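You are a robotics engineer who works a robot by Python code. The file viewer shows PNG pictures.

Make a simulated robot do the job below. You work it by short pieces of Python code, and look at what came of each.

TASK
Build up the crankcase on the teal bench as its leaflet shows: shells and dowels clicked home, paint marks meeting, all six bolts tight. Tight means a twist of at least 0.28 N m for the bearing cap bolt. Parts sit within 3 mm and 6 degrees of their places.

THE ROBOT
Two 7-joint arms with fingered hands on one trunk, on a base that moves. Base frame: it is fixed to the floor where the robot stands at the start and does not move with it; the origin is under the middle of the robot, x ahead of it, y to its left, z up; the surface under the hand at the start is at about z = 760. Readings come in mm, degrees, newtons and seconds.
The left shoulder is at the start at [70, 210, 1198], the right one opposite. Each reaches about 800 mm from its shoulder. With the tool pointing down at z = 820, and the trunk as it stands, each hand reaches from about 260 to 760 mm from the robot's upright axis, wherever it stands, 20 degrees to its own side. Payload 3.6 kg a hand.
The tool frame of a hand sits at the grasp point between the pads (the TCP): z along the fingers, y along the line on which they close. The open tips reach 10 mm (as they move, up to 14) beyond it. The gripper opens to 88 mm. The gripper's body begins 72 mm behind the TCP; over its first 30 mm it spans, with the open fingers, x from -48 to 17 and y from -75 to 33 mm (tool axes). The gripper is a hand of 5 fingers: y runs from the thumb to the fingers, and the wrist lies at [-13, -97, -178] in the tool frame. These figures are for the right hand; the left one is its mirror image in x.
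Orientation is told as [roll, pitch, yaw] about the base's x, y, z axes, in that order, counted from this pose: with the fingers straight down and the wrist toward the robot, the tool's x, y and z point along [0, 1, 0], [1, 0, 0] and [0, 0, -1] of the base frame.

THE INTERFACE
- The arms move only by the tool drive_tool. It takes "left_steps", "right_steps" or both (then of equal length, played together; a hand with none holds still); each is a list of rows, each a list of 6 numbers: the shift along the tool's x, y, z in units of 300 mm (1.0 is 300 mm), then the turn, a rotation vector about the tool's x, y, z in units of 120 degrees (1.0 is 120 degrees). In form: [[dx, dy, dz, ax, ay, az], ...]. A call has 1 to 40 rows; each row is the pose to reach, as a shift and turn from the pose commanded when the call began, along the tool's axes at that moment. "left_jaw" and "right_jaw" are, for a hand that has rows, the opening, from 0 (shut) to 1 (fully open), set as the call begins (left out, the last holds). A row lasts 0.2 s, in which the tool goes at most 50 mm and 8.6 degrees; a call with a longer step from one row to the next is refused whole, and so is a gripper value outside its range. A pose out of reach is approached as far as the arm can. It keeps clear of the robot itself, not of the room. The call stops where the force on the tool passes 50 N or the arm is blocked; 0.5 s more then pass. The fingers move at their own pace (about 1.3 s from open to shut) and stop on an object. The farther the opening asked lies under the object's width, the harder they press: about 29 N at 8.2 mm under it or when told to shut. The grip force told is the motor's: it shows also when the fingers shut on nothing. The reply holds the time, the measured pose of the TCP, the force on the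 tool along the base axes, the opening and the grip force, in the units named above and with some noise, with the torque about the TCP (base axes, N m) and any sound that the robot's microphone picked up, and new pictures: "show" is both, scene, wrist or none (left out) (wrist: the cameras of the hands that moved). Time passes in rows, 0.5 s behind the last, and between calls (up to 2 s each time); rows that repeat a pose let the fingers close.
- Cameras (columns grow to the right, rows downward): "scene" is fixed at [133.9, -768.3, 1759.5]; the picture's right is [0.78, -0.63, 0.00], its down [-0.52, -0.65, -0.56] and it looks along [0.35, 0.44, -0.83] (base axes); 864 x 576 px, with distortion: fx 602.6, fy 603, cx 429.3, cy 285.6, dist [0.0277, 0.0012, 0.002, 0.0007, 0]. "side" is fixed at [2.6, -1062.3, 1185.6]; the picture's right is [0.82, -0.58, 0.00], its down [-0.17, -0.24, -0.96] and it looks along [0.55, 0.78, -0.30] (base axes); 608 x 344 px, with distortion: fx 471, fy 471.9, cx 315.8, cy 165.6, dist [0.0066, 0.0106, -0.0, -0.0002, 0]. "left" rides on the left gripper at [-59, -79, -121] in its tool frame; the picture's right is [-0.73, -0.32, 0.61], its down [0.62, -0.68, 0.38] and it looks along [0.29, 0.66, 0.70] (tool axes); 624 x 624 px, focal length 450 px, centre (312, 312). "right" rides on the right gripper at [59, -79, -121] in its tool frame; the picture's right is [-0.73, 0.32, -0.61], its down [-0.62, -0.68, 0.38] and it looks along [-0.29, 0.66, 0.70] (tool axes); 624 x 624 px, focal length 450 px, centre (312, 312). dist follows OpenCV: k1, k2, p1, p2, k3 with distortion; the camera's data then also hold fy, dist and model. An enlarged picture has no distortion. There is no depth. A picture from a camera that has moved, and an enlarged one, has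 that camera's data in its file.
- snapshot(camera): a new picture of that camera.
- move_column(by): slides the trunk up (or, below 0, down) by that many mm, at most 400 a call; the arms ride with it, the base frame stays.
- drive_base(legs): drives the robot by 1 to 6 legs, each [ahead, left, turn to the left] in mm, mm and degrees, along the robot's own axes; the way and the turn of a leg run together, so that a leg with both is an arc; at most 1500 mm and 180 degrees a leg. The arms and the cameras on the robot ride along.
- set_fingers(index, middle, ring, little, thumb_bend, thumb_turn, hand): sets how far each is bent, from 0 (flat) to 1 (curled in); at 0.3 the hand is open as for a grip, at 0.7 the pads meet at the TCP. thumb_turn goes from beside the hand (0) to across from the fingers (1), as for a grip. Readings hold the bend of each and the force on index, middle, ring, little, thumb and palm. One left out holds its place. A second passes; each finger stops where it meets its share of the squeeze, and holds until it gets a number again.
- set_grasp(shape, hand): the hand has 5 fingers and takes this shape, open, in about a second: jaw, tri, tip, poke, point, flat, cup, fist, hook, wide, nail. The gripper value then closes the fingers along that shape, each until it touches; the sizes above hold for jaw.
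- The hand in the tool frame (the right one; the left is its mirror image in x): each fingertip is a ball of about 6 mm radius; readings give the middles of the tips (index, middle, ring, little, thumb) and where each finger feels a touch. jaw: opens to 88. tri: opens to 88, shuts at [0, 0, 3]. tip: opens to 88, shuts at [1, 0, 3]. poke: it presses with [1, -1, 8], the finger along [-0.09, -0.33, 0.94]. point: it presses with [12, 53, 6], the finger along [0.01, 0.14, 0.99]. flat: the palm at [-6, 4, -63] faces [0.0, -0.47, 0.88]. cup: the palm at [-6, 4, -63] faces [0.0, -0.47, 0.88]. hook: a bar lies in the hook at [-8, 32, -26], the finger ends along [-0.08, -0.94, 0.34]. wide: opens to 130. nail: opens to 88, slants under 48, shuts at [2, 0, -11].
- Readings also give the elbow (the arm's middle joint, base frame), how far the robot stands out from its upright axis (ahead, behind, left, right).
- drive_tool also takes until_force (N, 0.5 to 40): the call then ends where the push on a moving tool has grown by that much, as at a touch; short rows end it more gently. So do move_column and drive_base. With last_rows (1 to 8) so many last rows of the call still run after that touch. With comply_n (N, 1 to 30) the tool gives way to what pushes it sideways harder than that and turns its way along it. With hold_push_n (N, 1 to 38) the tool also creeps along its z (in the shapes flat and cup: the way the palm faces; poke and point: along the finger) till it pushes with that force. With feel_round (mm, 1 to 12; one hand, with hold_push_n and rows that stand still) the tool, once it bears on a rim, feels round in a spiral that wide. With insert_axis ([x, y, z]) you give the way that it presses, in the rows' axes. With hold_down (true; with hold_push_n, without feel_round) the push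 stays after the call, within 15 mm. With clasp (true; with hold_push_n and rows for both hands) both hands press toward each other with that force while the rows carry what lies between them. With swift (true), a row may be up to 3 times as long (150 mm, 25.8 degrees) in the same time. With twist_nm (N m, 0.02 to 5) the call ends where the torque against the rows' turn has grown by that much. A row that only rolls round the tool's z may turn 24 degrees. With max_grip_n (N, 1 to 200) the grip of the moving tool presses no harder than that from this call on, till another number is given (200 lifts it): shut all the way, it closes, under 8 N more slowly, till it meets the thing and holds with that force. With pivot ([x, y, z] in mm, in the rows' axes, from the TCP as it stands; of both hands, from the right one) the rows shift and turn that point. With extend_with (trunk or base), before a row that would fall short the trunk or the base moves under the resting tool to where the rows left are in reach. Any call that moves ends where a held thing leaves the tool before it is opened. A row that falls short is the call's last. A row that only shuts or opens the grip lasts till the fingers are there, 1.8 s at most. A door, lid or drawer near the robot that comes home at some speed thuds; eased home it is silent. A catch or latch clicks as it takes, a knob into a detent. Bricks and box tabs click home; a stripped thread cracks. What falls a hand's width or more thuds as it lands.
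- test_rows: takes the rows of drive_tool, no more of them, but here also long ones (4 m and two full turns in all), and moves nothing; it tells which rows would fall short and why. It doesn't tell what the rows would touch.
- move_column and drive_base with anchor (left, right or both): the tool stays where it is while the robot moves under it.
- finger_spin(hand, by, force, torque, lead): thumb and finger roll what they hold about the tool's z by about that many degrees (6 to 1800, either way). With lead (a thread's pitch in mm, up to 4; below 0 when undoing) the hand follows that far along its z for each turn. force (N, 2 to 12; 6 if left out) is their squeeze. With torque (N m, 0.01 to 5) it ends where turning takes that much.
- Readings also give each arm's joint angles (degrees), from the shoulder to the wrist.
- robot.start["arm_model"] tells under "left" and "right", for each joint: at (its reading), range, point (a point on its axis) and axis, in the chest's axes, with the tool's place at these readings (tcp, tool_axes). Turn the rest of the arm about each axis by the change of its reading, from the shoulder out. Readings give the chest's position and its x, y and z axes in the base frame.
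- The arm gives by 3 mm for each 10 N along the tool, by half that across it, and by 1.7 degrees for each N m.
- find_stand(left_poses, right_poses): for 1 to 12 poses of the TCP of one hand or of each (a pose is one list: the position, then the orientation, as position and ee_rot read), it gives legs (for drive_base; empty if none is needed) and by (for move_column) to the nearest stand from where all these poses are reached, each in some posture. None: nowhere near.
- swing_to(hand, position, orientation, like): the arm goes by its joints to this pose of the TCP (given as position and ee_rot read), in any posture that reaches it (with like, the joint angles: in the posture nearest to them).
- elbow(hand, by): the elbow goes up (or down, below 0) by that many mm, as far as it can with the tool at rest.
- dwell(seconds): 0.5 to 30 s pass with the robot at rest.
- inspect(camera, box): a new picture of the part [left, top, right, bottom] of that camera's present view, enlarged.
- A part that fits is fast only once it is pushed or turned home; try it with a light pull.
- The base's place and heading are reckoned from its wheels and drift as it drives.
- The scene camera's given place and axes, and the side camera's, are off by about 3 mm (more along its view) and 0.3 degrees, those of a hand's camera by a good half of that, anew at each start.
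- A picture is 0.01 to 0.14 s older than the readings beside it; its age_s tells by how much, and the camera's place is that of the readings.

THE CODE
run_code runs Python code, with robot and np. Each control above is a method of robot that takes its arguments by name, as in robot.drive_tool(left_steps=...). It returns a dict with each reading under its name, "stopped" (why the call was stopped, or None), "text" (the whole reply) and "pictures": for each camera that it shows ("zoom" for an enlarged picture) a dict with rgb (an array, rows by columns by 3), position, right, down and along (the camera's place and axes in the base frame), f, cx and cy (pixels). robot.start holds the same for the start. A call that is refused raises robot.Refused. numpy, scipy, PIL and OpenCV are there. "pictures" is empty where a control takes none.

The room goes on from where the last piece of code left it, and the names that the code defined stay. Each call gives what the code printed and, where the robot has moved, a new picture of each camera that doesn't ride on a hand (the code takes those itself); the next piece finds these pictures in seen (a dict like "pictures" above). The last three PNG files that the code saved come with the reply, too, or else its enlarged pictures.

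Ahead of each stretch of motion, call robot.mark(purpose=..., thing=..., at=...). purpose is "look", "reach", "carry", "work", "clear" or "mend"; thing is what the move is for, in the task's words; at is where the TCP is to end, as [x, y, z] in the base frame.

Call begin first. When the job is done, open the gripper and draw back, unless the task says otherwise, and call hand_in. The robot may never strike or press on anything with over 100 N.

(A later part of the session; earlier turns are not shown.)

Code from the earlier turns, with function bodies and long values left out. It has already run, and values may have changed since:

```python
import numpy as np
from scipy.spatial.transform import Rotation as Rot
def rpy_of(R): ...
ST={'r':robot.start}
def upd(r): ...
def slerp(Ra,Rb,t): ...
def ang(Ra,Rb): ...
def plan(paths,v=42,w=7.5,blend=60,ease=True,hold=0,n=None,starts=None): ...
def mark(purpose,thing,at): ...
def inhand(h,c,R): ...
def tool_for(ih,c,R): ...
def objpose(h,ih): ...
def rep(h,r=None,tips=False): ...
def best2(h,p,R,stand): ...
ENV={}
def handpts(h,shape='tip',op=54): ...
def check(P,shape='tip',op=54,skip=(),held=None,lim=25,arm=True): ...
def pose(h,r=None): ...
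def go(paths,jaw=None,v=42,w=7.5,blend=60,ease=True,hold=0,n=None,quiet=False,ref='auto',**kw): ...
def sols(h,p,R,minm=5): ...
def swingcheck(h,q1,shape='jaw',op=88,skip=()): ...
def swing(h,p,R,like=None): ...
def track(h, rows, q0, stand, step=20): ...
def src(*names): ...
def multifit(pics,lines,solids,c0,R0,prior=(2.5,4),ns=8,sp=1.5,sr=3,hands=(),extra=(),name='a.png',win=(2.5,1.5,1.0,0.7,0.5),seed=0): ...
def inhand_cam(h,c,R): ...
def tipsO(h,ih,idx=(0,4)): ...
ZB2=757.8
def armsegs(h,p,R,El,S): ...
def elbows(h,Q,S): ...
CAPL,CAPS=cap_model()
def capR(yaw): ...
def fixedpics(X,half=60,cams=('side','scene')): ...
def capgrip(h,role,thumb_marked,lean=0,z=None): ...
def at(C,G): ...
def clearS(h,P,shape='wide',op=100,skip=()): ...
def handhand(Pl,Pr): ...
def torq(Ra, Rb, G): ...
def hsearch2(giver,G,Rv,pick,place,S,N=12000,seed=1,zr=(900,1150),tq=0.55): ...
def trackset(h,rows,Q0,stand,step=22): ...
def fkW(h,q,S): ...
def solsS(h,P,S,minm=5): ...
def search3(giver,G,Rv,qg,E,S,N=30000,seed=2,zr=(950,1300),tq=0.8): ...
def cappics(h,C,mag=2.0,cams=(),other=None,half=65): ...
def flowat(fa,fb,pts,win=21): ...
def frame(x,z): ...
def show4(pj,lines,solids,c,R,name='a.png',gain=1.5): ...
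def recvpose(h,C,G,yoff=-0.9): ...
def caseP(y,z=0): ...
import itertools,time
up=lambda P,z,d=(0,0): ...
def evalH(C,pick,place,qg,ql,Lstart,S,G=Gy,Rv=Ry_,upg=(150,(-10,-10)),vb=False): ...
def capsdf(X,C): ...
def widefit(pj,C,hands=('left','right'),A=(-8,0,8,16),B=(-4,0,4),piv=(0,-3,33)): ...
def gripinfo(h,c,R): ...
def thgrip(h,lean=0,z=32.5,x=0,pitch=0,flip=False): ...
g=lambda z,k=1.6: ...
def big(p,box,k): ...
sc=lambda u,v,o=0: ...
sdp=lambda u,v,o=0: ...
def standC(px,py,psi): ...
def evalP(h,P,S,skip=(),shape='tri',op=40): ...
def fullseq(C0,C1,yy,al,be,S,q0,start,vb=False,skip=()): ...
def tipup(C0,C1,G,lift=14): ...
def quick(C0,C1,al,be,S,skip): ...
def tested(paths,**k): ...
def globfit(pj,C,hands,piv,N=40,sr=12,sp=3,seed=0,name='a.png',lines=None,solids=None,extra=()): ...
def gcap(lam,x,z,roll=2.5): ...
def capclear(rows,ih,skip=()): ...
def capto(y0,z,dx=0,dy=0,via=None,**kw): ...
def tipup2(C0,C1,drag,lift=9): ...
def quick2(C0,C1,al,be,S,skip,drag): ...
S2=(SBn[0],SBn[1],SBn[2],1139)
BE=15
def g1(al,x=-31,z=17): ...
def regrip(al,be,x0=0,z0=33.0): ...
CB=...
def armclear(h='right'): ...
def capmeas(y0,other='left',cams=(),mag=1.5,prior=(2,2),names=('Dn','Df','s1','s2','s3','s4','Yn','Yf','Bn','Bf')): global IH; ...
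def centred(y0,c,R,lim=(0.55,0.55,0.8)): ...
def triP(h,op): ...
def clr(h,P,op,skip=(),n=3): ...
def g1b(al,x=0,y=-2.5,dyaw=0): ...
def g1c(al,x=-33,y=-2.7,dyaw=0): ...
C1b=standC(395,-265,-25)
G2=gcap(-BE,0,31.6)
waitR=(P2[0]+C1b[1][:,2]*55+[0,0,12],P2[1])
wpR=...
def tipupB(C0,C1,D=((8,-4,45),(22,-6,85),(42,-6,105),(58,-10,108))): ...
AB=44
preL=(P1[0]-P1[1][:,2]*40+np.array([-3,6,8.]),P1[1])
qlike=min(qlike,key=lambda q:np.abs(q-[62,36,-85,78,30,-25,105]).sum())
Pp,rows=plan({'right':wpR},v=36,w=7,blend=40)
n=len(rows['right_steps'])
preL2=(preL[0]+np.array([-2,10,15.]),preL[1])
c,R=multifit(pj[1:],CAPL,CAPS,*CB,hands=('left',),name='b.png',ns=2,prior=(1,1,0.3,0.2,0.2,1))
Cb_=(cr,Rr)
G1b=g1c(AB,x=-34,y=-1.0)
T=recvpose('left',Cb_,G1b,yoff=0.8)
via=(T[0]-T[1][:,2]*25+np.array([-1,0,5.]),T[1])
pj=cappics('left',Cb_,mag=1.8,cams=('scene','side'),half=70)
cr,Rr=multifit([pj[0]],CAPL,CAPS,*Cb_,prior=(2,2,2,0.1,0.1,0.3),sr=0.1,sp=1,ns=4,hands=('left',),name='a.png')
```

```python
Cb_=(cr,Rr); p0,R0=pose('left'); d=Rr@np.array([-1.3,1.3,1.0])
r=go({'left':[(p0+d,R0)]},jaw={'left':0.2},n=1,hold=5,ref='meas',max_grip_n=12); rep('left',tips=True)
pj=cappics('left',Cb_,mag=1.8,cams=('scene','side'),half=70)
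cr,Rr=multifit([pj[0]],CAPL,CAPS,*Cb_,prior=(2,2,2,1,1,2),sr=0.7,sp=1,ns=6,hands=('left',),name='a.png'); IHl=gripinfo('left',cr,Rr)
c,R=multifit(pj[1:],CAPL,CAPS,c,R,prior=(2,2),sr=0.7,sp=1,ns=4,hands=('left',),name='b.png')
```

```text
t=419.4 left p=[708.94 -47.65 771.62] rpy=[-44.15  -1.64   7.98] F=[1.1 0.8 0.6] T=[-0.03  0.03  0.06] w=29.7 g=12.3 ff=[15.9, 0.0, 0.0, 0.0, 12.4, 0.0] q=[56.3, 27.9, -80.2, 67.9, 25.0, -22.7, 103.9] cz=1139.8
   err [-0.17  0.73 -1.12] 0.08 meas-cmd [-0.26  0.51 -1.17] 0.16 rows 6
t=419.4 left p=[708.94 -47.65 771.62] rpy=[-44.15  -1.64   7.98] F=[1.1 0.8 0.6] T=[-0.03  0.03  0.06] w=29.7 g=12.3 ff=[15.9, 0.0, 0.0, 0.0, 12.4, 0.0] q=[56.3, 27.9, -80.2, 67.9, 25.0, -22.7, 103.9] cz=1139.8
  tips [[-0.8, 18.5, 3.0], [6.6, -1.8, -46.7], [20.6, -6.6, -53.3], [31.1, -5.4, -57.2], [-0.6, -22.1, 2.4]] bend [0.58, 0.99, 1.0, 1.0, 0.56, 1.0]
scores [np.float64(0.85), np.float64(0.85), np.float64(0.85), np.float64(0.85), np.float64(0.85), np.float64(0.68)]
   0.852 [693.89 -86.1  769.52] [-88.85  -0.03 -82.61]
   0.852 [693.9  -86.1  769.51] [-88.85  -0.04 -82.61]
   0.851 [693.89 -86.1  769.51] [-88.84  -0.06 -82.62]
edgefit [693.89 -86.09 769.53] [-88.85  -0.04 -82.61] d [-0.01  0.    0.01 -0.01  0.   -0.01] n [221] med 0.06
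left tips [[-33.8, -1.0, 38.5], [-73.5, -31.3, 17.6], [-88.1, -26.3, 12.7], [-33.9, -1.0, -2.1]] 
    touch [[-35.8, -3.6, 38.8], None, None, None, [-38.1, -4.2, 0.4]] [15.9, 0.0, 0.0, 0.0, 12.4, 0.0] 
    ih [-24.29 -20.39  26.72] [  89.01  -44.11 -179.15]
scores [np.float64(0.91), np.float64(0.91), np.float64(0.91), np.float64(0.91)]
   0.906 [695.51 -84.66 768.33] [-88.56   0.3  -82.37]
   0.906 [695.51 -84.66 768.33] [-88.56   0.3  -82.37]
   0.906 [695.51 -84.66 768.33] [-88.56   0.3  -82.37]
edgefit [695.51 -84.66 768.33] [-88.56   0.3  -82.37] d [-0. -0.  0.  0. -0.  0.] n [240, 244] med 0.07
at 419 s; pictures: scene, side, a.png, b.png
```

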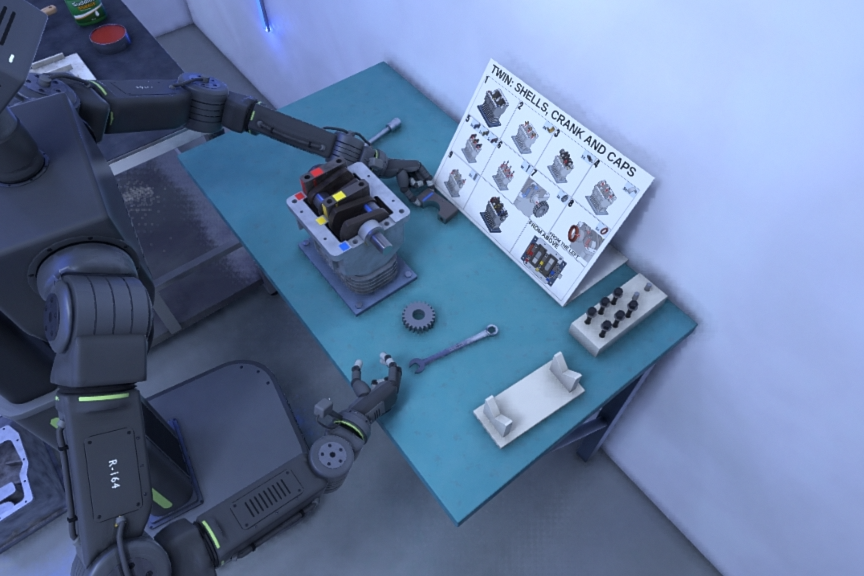

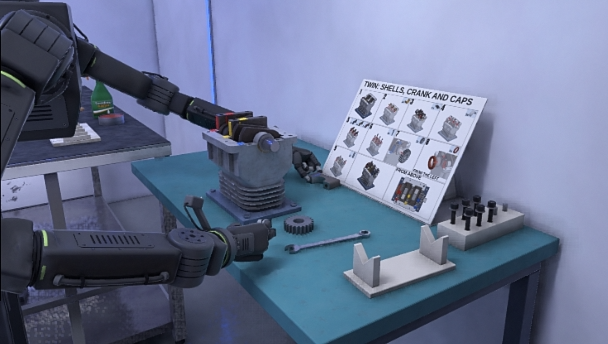

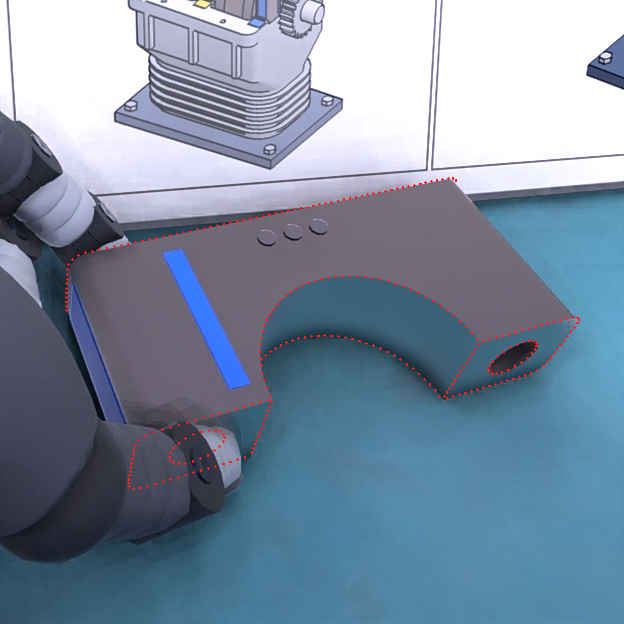

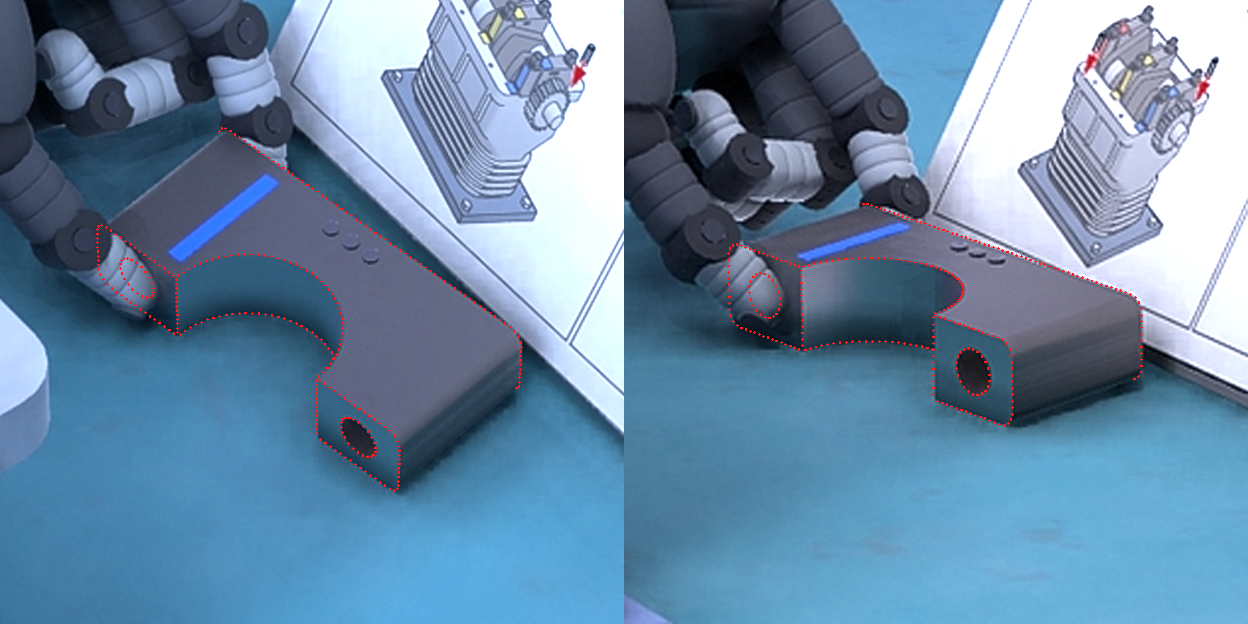

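```python
ENV.pop('blucap',None)
C0=(cr,Rr); ihp=inhand('left',*C0); Cs_=tipupB(C0,C1b); Cchk=(Cs_[3][0]+[0,0,12],Cs_[3][1])
wp=[tool_for(ihp,*C) for C in Cs_[:3]+[Cchk]]
Pp,rows=plan({'left':wp},v=26,w=6,blend=15); mc=min(clr('left',P,40,('bench',),1)[0] for P in Pp['left'][1:]); print(mc); check(Pp,'tip',40,lim=30)
if tested({'left':wp},v=26,w=6,blend=15) and mc[0]>8:
    mark('mend','blue bearing cap',wp[-1][0])
    r=go({'left':wp},v=26,w=6,blend=15,ref='meas'); rep('left',tips=True); print(armclear('left'))
    C=objpose('left',IHl); pj=cappics('left',C,mag=1.6,cams=('scene','side'),half=70)
    c,R=globfit(pj[:2],C,('left',),(-34,0,20),N=30,sr=7,sp=1.5); IHl=gripinfo('left',c,R); print(R.round(2),np.degrees(Rot.from_matrix(C[1].T@R).as_rotvec()),'corners above bench',[round(float((c+R@[46.3,y,z])[2]-ZB2),1) for y in(-10,10) for z in(0,40.3)])
```

```text
(15.1, 'flange')
left hand clearance {'bench': (5.1, 0, (0, -26, 3)), 'flange': (6.1, 1, (-62, -87, -129)), 'body': (18.6, 1, (-62, -87, -129)), 'leaflet': (14.0, 0, (0, 26, 3)), 'capR': (25.9, 11, (13, -97, -178))} 
   arm (min,max over elbow, row) {'kflange': (29, 53, 0)} 
   margins [52, 55, 50, 46, 42, 38, 34, 30, 27, 23, 20, 17, 18]
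13 rows ['every row is in reach']
t=422.7 left p=[695.67  56.91 850.72] rpy=[14.17 -1.99  7.21] F=[-0.4  0.1 -3.4] T=[ 0.05  0.05 -0.03] w=28.8 g=11.9 ff=[14.0, 0.0, 0.0, 0.0, 14.2, 0.1] q=[85.0, 25.5, -103.7, 77.7, 46.1, -75.8, 77.3] cz=1139.2
   err [ 0.32 -0.08  0.31] 0.32 meas-cmd [ 0.26  0.25 -0.35] 0.26 rows 13
t=422.7 left p=[695.67  56.91 850.72] rpy=[14.17 -1.99  7.21] F=[-0.4  0.1 -3.4] T=[ 0.05  0.05 -0.03] w=28.8 g=11.9 ff=[14.0, 0.0, 0.0, 0.0, 14.2, 0.1] q=[85.0, 25.5, -103.7, 77.7, 46.1, -75.8, 77.3] cz=1139.2
  tips [[-0.8, 18.5, 3.0], [6.5, -2.3, -49.9], [20.1, -5.1, -56.5], [30.9, -5.2, -59.2], [0.2, -21.4, 2.1]] bend [0.58, 1.0, 1.0, 1.0, 0.56, 1.0]
[(34, 'capR'), (45, 'crankin'), (47, 'flange')]
[0.87, 0.87, 0.86, 0.86, 0.86, 0.86]
scores [np.float64(0.86), np.float64(0.86), np.float64(0.86), np.float64(0.86)]
   0.864 [678.41  45.45 816.36] [-90.71  70.44 -84.33]
   0.864 [678.42  45.46 816.34] [-90.73  70.45 -84.35]
   0.864 [678.41  45.44 816.36] [-90.73  70.45 -84.35]
edgefit [678.41  45.44 816.36] [-90.72  70.45 -84.34] d [ 0.   -0.    0.    0.01  0.    0.  ] n [212, 208] med 0.09
left tips [[-34.4, -1.3, 37.8], [-81.5, -24.7, 15.1], [-94.4, -17.1, 11.7], [-34.0, -1.1, -2.1]] 
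    touch [[-36.5, -1.1, 39.0], None, None, None, [-37.3, -3.7, 0.1]] [14.0, 0.0, 0.0, 0.0, 14.2, 0.1] 
    ih [-17.88 -20.72  31.03] [  86.52  -56.16 -175.69]
[[ 0.03 -0.11  0.99]
 [-0.33  0.94  0.11]
 [-0.94 -0.33 -0.  ]] [ 0.15  1.74 12.17] corners above bench [18.3, 18.1, 11.6, 11.4]
at 423 s; pictures: scene, side, a.png
```

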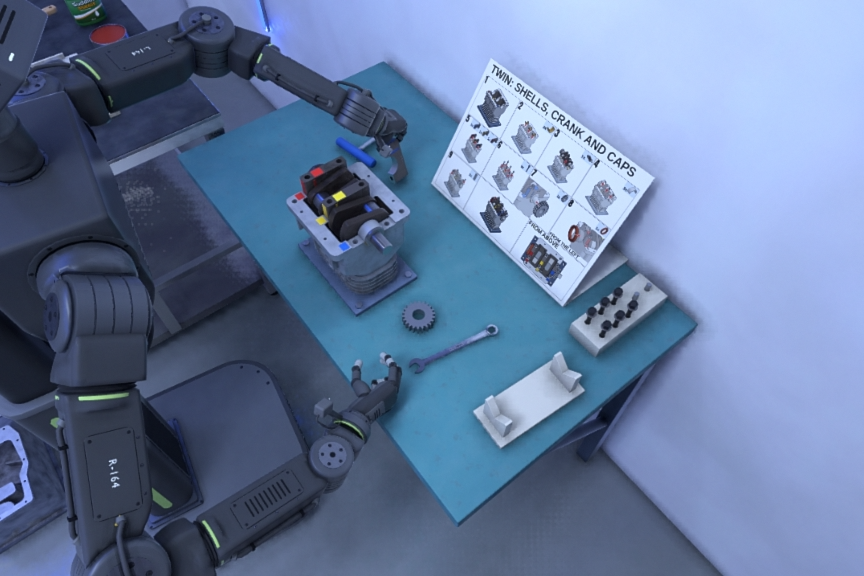

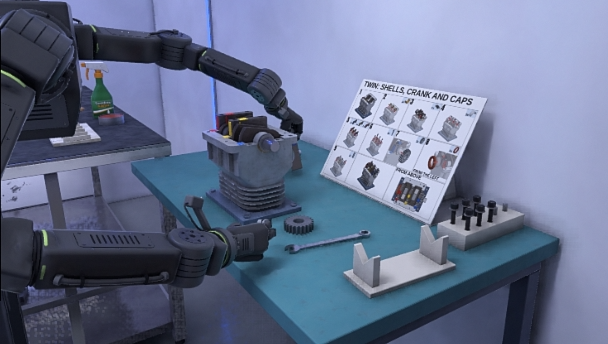

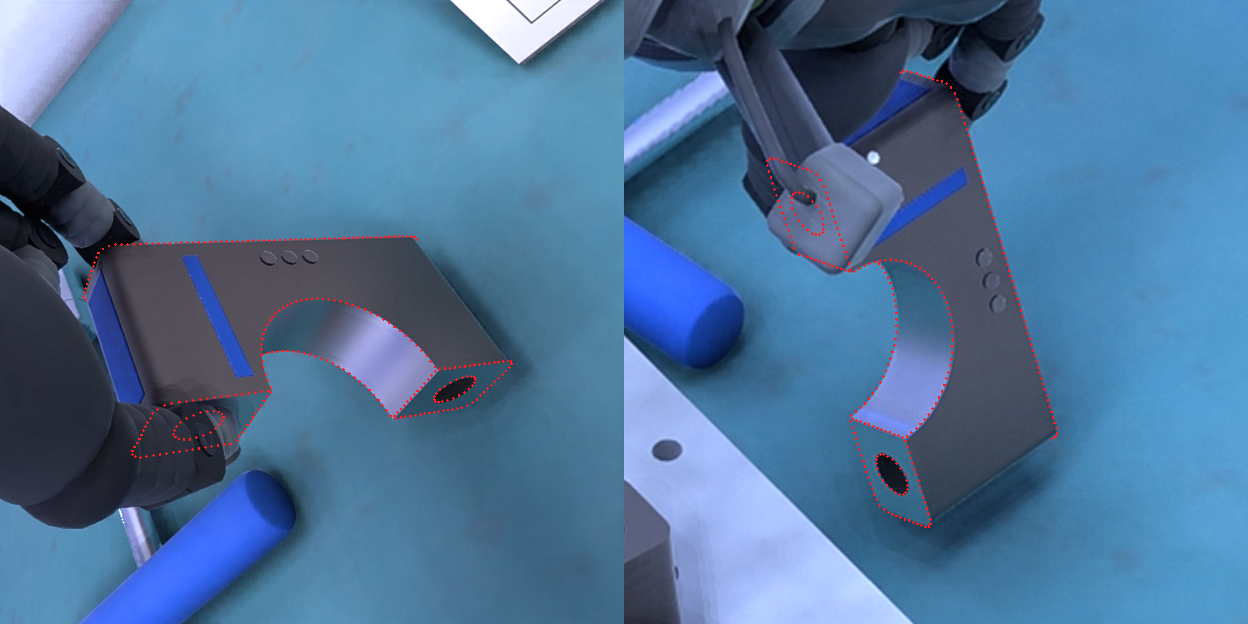

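```python
ihp=inhand('left',c,R); piv=np.array([-34,0,20.15]); R55=R; Cl=[]
for u,g in((0.1,(690,50,945)),(0.4,(620,-25,1070)),(0.75,(480,-175,1080)),(0.95,(400,-258,990)),(1,None)):
    Ru=slerp(R55,C1b[1],u); Cl.append((np.array(g,float)-Ru@piv,Ru) if g else (C1b[0]+[0,0,9],Ru))
wp=[tool_for(ihp,*C) for C in Cl]; kw=dict(v=32,w=6,blend=45)
Pp,rows=plan({'left':wp},**kw); mc=min(clr('left',P,40,('bench',),1)[0] for P in Pp['left']); cc=capclear(Pp['left'][1:-2],ihp,skip=('bench',)); print(mc,cc,rpy_of(wp[-1][1]),min(handhand(P,pose('right')) for P in Pp['left'])); check(Pp,'tip',40,lim=40)
v,Q=track('left',Pp['left'],ST['r']['left_joint angles'],S2); print(v,Q[::5].round(),Q[-1].round()); ok=tested({'left':wp},**kw)
```

```text
(-2.5, 'flange') (24.8, 'capY', 12) [  33.73   -2.39 -114.93] 52.671001927760315
left hand clearance {'flange': (-2.5, 26, (13, -48, -113)), 'capR': (32.8, 0, (13, -97, -178)), 'body': (14.5, 26, (13, -48, -113)), 'crankin': (33.1, 26, (13, -64, -134))} 
   arm (min,max over elbow, row) {'flange': (13, 62, 26), 'crankin': (31, 58, 26), 'capR': (25, 82, 26), 'body': (31, 80, 26), 'capY': (38, 56, 26)} 
   margins [18, 18, 18, 19, 19, 20, 21, 23, 24, 26, 28, 30, 31, 30, 29, 29, 29, 29, 29, 30, 31, 30, 29, 29, 30, 30, 30]
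12.732666931550073 [[  97.   22. -121.   78.   57.  -67.   82.]
 [ 113.   29. -118.   97.   60.  -64.   66.]
 [ 121.   30. -111.  109.   65.  -57.   46.]
 [ 116.   22. -100.  114.   64.  -53.   32.]
 [ 105.    8. -102.  112.   54.  -43.   22.]
 [  89.    2. -113.  104.   32.  -34.   23.]] [  88.    2. -114.  103.   31.  -34.   23.]
27 rows ['every row is in reach']
at 423 s; pictures: scene, side
```

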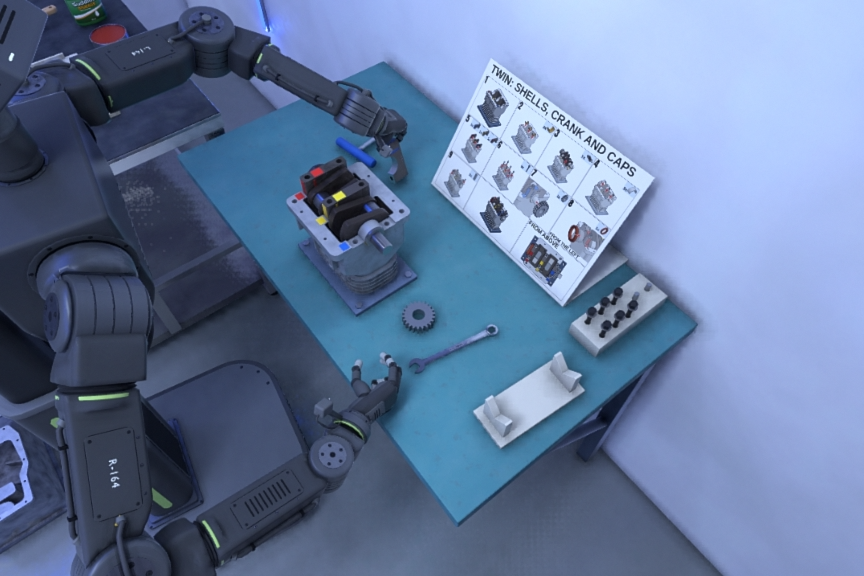

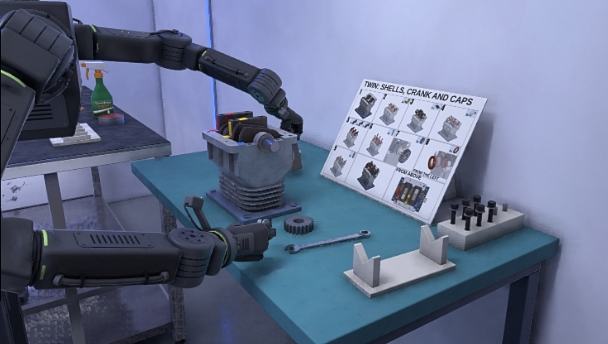

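```python
HR=triP('right',30); XR=pose('right')[0]+HR[:,:3]@pose('right')[1].T
for px,py,psi in itertools.product((380,390),(-270,-280),(-25,-18,-12)):
    C=standC(px,py,psi); P=tool_for(ihp,*C); print(px,py,psi,clr('left',P,40,('bench',),1),round(best2('left',*P,S2)[0]),'cap-right hand',round(float((capsdf(XR,C)-HR[:,3]).min())),'hands',round(handhand(P,pose('right'))),np.round(evalP('right',at(C,G2),S2,op=44)))
```

```text
380 -270 -25 [(10.8, 'flange')] 29 cap-right hand 28 hands 37 [ 31.  41. 147.]
380 -270 -18 [(20.1, 'flange')] 27 cap-right hand 27 hands 36 [ 35.  34. 133.]
380 -270 -12 [(28.1, 'flange')] 24 cap-right hand 26 hands 36 [ 38.  29. 122.]
380 -280 -25 [(15.2, 'flange')] 27 cap-right hand 19 hands 31 [ 32.  39. 147.]
380 -280 -18 [(24.5, 'flange')] 25 cap-right hand 18 hands 30 [ 36.  32. 133.]
380 -280 -12 [(32.5, 'flange')] 23 cap-right hand 18 hands 29 [ 40.  26. 126.]
390 -270 -25 [(1.8, 'flange')] 29 cap-right hand 33 hands 42 [ 32.  32. 140.]
390 -270 -18 [(11.0, 'flange')] 27 cap-right hand 33 hands 41 [ 36.  25. 124.]
390 -270 -12 [(19.0, 'flange')] 25 cap-right hand 33 hands 41 [ 40.  20. 114.]
390 -280 -25 [(6.9, 'flange')] 27 cap-right hand 23 hands 36 [ 33.  30. 139.]
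390 -280 -18 [(16.1, 'flange')] 26 cap-right hand 23 hands 35 [ 37.  23. 125.]
390 -280 -12 [(24.1, 'flange')] 24 cap-right hand 24 hands 35 [ 41.  17. 119.]
at 423 s; pictures: none, as the robot has not moved
```

```python
C1b=standC(382,-276,-15); Cl=[]
for u,g in((0.1,(690,50,945)),(0.4,(620,-25,1070)),(0.75,(475,-180,1080)),(0.95,(385,-272,990)),(1,None)):
    Ru=slerp(R55,C1b[1],u); Cl.append((np.array(g,float)-Ru@piv,Ru) if g else (C1b[0]+[0,0,9],Ru))
wp=[tool_for(ihp,*C) for C in Cl]
Pp,rows=plan({'left':wp},**kw); mc=min(clr('left',P,40,('bench',),1)[0] for P in Pp['left']); cc=capclear(Pp['left'][1:-2],ihp,skip=('bench',)); print(mc,cc); check(Pp,'tip',40,lim=30)
if tested({'left':wp},**kw) and mc[0]>15 and cc[0]>15:
    mark('mend','blue bearing cap',wp[-1][0])
    r=go({'left':wp},**kw); rep('left',tips=True); print(armclear('left'))
    C=objpose('left',IHl); pj=cappics('left',C,mag=1.6,cams=('scene','side'),other='right',half=70)
    c,R=globfit([pj[0],pj[1],pj[3]],C,('left','right'),(-34,0,20),N=24,sr=5,sp=1.5); IHl=gripinfo('left',c,R); print(R.round(3),'corners above bench',[round(float((c+R@[46.3,y,z])[2]-ZB2),1) for y in(-10,10) for z in(0,40.3)])
```

```text
(26.2, 'flange') (24.1, 'capY', 11)
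left hand clearance {'flange': (23.7, 0, (-62, -87, -129))} 
   arm (min,max over elbow, row) {'flange': (27, 74, 26)} 
   margins [17, 17, 17, 18, 19, 19, 20, 22, 23, 24, 27, 27, 29, 30, 29, 29, 29, 29, 28, 26, 24, 23, 22, 23, 24, 24, 24]
27 rows ['every row is in reach']
t=429.3 left p=[ 380.04 -274.75  847.14] rpy=[  33.77   -2.34 -104.92] F=[ 0.2  0.9 -2.7] T=[ 0.    0.02 -0.03] w=28.9 g=11.9 ff=[14.8, 0.0, 0.1, 0.1, 17.0, 0.1] q=[80.2, -1.0, -107.7, 104.6, 26.0, -49.9, 27.2] cz=1138.5
   err [ 0.03 -1.27 -1.58] 0.07 meas-cmd [ 0.05 -1.27 -1.58] 0.07 rows 27
t=429.3 left p=[ 380.04 -274.75  847.14] rpy=[  33.77   -2.34 -104.92] F=[ 0.2  0.9 -2.7] T=[ 0.    0.02 -0.03] w=28.9 g=11.9 ff=[14.8, 0.0, 0.1, 0.1, 17.0, 0.1] q=[80.2, -1.0, -107.7, 104.6, 26.0, -49.9, 27.2] cz=1138.5
  tips [[-0.1, 19.0, 2.9], [6.5, -2.3, -49.9], [21.2, -4.3, -54.4], [30.9, -5.2, -59.2], [0.2, -21.4, 2.1]] bend [0.58, 1.0, 1.0, 1.0, 0.56, 1.0]
[(53, 'capR'), (58, 'crankin'), (58, 'flange')]
[0.8, 0.8, 0.8, 0.8, 0.8, 0.8]
scores [np.float64(0.8), np.float64(0.8), np.float64(0.8), np.float64(0.69)]
   0.801 [ 386.08 -256.54  811.24] [ -72.73   88.76 -177.36]
   0.801 [ 386.08 -256.54  811.25] [ -72.73   88.76 -177.36]
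   0.8 [ 386.09 -256.55  811.24] [ -73.01   88.76 -177.66]
edgefit [ 386.08 -256.57  811.25] [ -74.86   88.81 -179.55] d [-0.01 -0.03  0.    0.05 -0.05 -0.06] n [214, 113, 149] med 0.14
left tips [[-34.6, -0.3, 38.3], [-80.8, -25.0, 15.3], [-92.9, -15.6, 12.9], [-33.9, -0.4, -2.1]] 
    touch [[-35.4, 0.2, 38.7], None, None, None, [-36.7, -2.6, -1.2]] [14.8, 0.0, 0.1, 0.1, 17.0, 0.1] 
    ih [-18.92 -20.53  30.2 ] [  86.86  -55.04 -176.42]
[[-0.02  0.97 -0.25]
 [-0.   -0.25 -0.97]
 [-1.   -0.02  0.01]] corners above bench [7.4, 7.6, 7.0, 7.2]
at 429 s; pictures: scene, side, a.png
```

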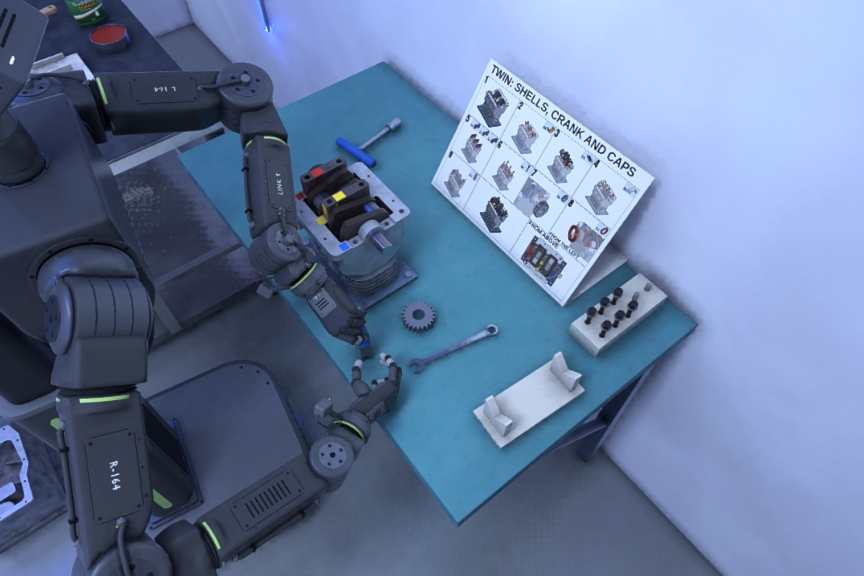

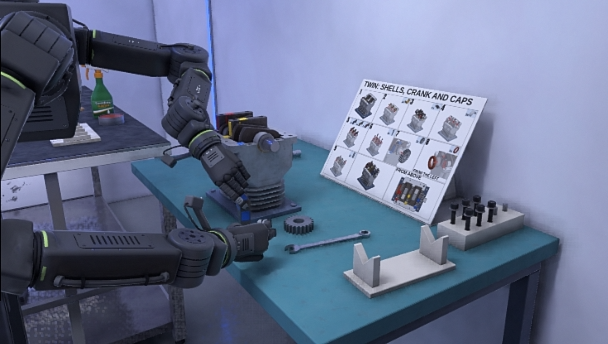

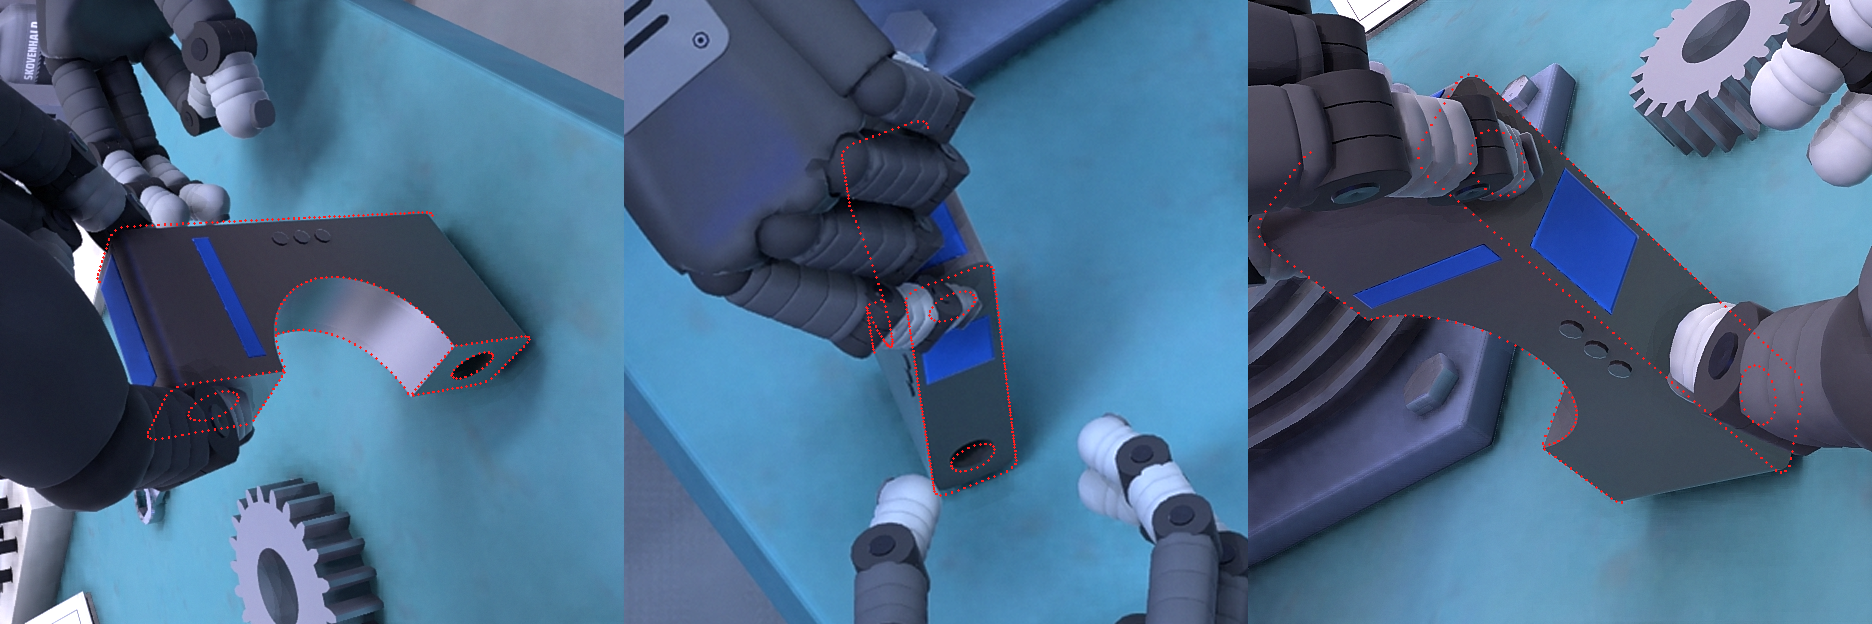

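```python
p0,R0=pose('left'); Q=Rot.from_rotvec(np.cross(R[:,0],[0,0,-1.])*0.8).as_matrix(); Cs=(c-np.array([0,0,6.8]),Q@R)
r=go({'left':[(p0-[0,0,8.0],Q@R0)]},v=3.5,ref='meas',until_force=5)
pj=cappics('left',Cs,mag=1.6,cams=('scene','side'),other='right',half=70)
c,R=multifit([pj[1],pj[3]],CAPL,CAPS,*Cs,hands=('left','right'),name='b.png',ns=5,prior=(3,1.5),sr=0.7); print(R.round(3),'corners above bench',[round(float((c+R@[46.3,y,z])[2]-ZB2),1) for y in(-10,10) for z in(0,40.3)])
cr,Rr=multifit([pj[3]],CAPL,CAPS,c,R,prior=(3,0.4),sr=0.2,ns=5,hands=('left','right'),name='a.png'); print(cr-c)
G2=gcap(-BE,1.5,32.0); T=recvpose('right',(cr,Rr),G2,yoff=-1.8); p0,R0=pose('right'); via=(T[0]+Rr[:,2]*22,T[1])
Pp,rows=plan({'right':[via,T]},v=14,w=4,blend=10); HR=triP('right',42); HL=handpts('left','tip',34); XL=pose('left')[0]+HL[:,:3]@pose('left')[1].T
print('gap to cap',[round(float((capsdf(p+HR[:,:3]@Rr_.T,(cr,Rr))-HR[:,3]).min()),1) for p,Rr_ in Pp['right']])
print('gap to left',[round(float((np.linalg.norm((p+HR[:,:3]@Rr_.T)[:,None]-XL[None],axis=2)-HR[:,3,None]-HL[None,:,3]).min()),1) for p,Rr_ in Pp['right']],clr('right',T,42))
```

```text
t=430.7 left p=[ 379.54 -274.19  841.21] rpy=[  34.54   -2.08 -104.99] F=[ 0.4 -0.7 -0.6] T=[-0.03  0.03  0.04] w=28.9 g=11.9 ff=[15.1, 0.1, 0.1, 0.0, 17.4, 0.1] q=[79.3, -1.2, -108.2, 104.3, 24.4, -50.3, 27.4] cz=1138.6
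   err [-0.51  0.56  2.06] 0.16 meas-cmd [-0.62 -0.96  0.66] 0.17 rows 5
scores [np.float64(0.73), np.float64(0.73), np.float64(0.73), np.float64(0.73), np.float64(0.35)]
   0.729 [ 386.07 -256.31  806.17] [-178.29   89.9    77.22]
   0.729 [ 386.08 -256.3   806.17] [171.41  89.87  66.92]
   0.728 [ 386.09 -256.29  806.15] [173.29  89.88  68.8 ]
edgefit [ 386.07 -256.31  806.16] [176.81  89.89  72.33] d [-0.    0.   -0.    0.01 -0.01  0.  ] n [117, 149] med 0.07
[[ 0.    0.97 -0.25]
 [ 0.   -0.25 -0.97]
 [-1.    0.   -0.  ]] corners above bench [2.1, 2.0, 2.1, 2.0]
scores [np.float64(0.77), np.float64(0.77), np.float64(0.77), np.float64(0.77), np.float64(0.35)]
   0.775 [ 386.88 -255.47  805.43] [-87.65  89.83 168.34]
   0.773 [ 386.89 -255.44  805.42] [-95.7   89.87 160.34]
   0.773 [ 386.89 -255.43  805.42] [-96.55  89.87 159.52]
edgefit [ 386.9  -255.45  805.4 ] [-79.76  89.81 176.24] d [ 0.01  0.02 -0.02 -0.02  0.03  0.02] n [149] med 0.05
[ 0.83  0.86 -0.76]
gap to cap [23.6, 19.7, 14.2, 7.4, 6.8, 6.8]
gap to left [27.7, 27.0, 26.8, 26.4, 26.2, 25.8] [(13.2, 'bench'), (25.9, 'jaws'), (42.8, 'spanner')]
at 431 s; pictures: scene, side, b.png, a.png
```

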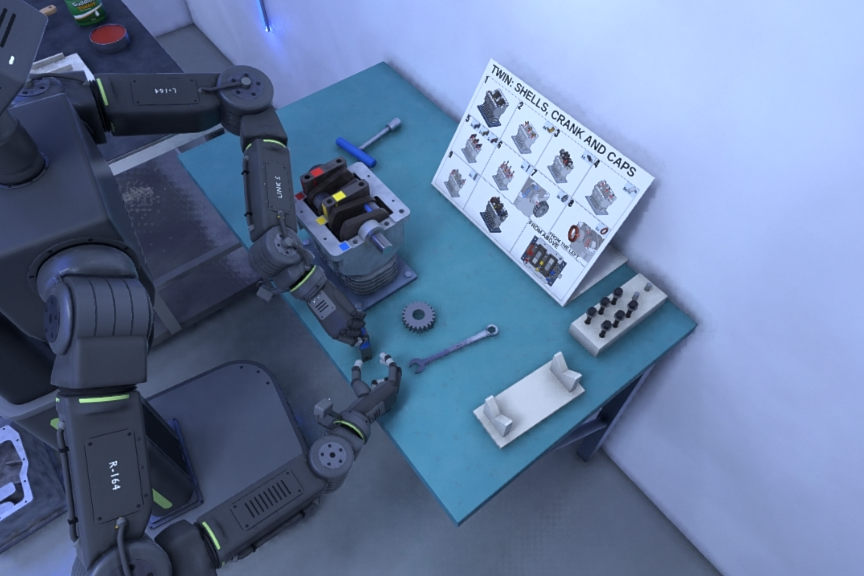

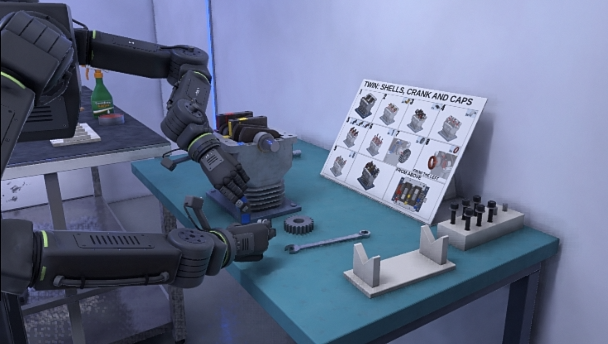

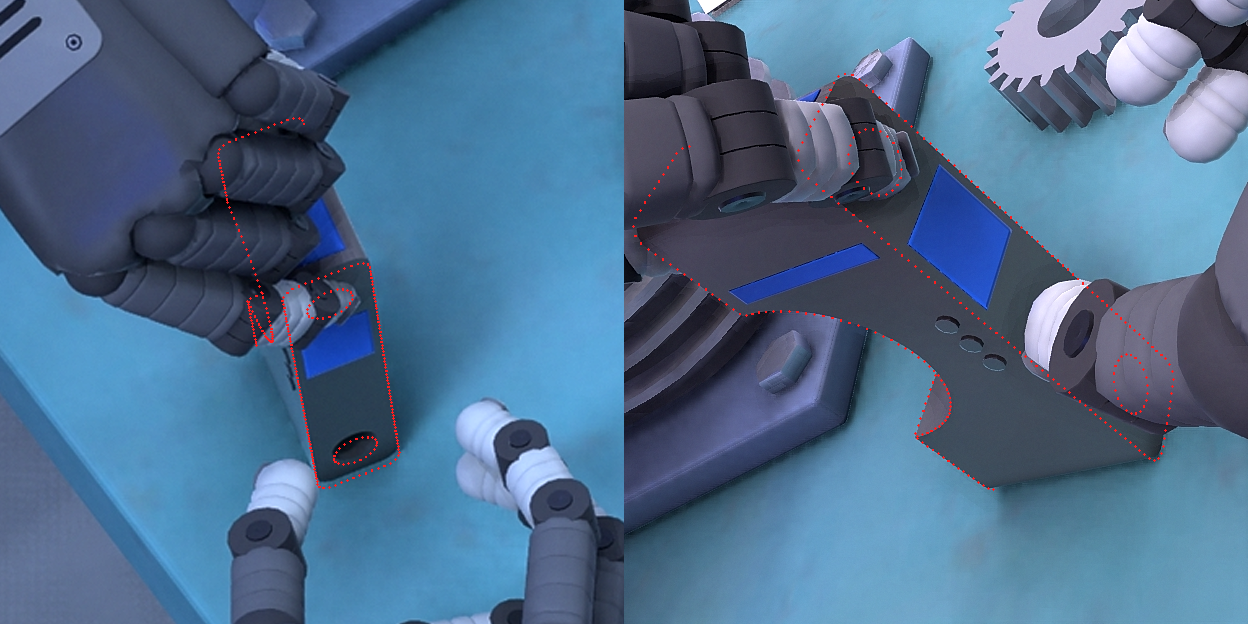

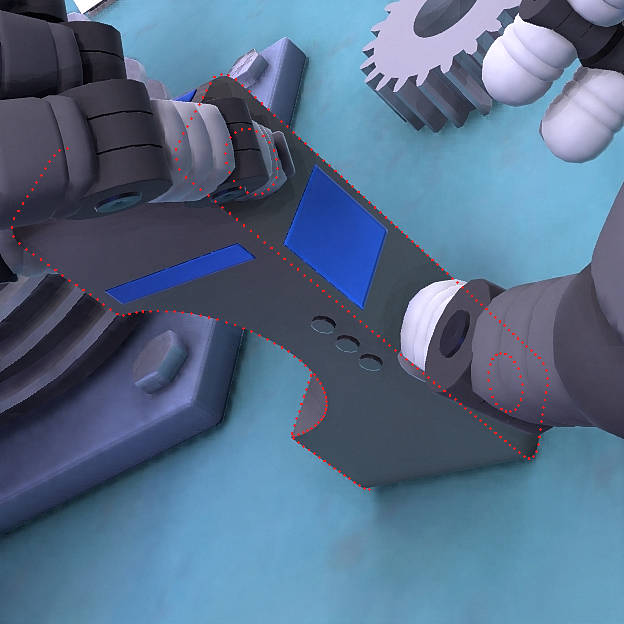

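```python
print(np.round(T[0],1), np.round(rpy_of(T[1]),1))
print(np.round(via[0],1), np.round(rpy_of(via[1]),1))
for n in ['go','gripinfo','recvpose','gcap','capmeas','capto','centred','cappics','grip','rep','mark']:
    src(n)
```

```text
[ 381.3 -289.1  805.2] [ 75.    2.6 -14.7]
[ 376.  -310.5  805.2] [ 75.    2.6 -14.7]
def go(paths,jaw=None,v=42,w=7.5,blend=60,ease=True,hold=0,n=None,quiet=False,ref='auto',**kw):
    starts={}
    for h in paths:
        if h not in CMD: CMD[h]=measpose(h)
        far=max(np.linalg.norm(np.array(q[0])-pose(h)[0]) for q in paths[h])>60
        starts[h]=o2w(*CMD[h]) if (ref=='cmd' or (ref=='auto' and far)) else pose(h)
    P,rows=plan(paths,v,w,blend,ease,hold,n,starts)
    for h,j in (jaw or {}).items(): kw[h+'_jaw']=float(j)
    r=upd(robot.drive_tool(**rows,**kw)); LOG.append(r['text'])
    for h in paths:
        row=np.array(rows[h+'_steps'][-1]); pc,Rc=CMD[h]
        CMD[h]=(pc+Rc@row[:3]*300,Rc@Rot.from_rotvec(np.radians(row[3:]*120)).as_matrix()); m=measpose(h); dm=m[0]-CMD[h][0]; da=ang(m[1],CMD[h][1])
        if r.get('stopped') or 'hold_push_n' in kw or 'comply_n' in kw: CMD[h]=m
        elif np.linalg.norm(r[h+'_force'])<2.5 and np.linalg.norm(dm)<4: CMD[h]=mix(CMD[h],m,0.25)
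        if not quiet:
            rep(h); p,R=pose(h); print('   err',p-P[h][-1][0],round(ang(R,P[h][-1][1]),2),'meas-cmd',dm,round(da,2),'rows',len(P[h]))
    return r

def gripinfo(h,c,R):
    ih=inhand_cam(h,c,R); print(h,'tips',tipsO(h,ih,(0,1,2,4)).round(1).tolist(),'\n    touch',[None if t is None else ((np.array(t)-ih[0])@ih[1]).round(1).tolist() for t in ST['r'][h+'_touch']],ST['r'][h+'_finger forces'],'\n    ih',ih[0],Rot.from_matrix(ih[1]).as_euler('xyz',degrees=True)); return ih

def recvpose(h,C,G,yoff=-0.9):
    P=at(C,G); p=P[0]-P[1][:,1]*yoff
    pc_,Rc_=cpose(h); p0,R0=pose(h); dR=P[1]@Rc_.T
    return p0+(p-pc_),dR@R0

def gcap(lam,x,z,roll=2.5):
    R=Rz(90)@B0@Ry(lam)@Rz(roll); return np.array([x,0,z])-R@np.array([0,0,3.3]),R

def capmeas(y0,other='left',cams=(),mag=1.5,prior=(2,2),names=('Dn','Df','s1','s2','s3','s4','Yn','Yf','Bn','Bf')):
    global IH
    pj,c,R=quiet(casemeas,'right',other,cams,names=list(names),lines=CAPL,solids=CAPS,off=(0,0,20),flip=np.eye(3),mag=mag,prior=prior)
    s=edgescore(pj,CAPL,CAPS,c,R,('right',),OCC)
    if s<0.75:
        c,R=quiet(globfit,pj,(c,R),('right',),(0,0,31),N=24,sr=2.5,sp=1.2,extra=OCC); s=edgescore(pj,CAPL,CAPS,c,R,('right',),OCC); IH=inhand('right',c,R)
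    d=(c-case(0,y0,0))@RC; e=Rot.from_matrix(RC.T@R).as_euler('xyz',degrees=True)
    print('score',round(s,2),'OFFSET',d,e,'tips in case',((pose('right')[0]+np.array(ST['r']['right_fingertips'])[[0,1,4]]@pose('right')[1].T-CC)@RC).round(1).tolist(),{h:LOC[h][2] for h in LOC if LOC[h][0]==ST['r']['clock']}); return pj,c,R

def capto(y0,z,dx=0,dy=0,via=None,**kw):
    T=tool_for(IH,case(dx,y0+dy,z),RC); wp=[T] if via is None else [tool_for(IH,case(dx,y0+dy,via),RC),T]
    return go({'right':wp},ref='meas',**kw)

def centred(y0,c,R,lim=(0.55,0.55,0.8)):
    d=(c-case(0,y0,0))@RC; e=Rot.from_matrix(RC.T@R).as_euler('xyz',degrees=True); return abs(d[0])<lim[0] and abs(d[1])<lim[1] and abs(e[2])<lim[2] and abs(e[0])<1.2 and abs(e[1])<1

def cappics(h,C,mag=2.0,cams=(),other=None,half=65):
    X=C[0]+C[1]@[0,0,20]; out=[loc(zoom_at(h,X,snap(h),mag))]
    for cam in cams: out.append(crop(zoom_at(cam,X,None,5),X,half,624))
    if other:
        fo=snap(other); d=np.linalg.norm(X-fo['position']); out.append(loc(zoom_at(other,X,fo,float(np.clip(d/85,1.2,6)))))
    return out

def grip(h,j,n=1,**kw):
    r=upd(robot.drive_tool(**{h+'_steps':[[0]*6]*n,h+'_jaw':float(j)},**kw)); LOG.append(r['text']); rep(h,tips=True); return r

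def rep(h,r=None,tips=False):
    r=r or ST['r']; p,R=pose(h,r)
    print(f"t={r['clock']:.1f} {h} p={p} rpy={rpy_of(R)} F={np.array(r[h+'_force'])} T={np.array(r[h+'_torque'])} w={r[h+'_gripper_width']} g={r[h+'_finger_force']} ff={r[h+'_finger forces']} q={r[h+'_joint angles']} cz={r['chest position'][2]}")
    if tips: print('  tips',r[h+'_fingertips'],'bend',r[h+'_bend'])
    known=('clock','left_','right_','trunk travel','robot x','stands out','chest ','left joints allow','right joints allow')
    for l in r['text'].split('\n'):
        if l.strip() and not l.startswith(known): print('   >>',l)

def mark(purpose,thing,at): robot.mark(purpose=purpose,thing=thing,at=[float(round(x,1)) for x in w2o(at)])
at 431 s; pictures: none, as the robot has not moved
```

```python
mark('mend','blue bearing cap',T[0])
r=go({'right':[via,T]},jaw={'right':42/88},v=14,w=4,blend=10,ref='meas')
pj=cappics('right',(cr,Rr),mag=1.6,other='left')
print([type(p) for p in pj])
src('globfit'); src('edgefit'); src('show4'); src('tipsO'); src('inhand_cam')
```

```text
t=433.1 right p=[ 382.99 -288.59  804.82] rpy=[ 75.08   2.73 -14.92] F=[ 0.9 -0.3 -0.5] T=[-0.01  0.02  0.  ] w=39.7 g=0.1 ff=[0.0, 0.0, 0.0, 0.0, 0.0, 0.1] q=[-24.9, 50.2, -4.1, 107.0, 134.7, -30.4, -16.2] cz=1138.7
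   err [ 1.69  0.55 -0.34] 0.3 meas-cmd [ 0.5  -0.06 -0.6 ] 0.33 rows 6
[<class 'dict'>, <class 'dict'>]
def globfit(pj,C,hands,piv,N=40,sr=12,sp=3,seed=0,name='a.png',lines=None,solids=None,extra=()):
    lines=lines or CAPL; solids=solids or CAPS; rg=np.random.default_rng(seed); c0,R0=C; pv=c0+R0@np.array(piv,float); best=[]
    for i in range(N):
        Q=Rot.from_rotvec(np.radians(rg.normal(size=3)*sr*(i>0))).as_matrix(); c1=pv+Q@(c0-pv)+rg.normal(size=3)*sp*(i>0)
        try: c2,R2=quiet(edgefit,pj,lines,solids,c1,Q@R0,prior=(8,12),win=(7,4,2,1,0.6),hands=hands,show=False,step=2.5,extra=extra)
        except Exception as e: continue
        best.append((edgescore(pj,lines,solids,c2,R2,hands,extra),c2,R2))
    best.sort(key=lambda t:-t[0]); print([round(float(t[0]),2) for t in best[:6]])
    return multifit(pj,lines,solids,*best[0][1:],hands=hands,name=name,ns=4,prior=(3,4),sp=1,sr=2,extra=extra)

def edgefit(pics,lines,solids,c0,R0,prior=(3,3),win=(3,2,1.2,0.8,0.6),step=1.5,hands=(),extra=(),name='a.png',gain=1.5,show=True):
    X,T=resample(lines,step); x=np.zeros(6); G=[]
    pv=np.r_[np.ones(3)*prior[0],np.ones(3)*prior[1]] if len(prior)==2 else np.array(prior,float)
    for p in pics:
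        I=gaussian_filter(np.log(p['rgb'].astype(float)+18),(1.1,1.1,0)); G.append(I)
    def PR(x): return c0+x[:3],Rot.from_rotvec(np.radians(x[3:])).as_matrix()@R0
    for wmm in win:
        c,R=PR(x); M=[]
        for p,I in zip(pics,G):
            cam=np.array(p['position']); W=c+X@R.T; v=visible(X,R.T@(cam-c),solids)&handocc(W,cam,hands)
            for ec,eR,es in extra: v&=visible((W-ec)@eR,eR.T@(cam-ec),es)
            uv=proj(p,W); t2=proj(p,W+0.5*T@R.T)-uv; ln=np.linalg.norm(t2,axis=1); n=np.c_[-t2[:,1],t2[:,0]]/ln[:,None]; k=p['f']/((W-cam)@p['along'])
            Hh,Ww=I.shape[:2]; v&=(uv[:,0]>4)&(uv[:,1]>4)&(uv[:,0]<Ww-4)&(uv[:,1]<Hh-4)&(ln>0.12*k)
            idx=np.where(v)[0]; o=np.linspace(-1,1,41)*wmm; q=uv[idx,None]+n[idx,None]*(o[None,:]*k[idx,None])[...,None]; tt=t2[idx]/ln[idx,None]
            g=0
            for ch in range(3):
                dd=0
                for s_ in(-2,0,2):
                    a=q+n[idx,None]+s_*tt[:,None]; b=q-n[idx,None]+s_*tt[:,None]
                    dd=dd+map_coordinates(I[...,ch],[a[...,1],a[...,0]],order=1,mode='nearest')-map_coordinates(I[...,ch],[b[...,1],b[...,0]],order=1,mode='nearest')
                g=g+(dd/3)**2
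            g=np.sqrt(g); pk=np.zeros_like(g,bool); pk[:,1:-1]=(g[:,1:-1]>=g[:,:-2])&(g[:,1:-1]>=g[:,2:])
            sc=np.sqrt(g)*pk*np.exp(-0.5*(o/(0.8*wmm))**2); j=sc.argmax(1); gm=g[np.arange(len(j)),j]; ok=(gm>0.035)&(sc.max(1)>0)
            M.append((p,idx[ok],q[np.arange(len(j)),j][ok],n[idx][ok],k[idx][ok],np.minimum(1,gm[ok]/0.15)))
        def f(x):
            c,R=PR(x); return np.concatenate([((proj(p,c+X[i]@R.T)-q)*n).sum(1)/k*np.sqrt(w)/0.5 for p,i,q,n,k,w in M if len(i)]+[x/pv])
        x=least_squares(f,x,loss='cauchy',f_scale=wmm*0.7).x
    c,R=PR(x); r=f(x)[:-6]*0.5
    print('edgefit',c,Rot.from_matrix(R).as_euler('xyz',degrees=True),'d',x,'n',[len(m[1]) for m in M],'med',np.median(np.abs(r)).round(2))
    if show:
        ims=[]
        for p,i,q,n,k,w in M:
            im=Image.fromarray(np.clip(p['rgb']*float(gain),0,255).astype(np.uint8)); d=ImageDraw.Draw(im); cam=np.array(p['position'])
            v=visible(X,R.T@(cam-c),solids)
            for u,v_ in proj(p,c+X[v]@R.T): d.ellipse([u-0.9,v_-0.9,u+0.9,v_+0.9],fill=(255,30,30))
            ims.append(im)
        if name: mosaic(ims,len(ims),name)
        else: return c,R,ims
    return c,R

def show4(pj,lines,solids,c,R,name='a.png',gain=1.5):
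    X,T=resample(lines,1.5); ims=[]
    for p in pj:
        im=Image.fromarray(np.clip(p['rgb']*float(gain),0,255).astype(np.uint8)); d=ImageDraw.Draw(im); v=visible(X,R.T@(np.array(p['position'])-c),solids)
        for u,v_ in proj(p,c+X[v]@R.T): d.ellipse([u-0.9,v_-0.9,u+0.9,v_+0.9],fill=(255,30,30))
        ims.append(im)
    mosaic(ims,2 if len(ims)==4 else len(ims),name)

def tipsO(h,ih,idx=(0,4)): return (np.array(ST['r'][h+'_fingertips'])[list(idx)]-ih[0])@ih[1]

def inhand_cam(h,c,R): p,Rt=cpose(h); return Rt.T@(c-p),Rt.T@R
at 433 s; pictures: scene, side, 1884_zoom.png, 1886_zoom.png
```

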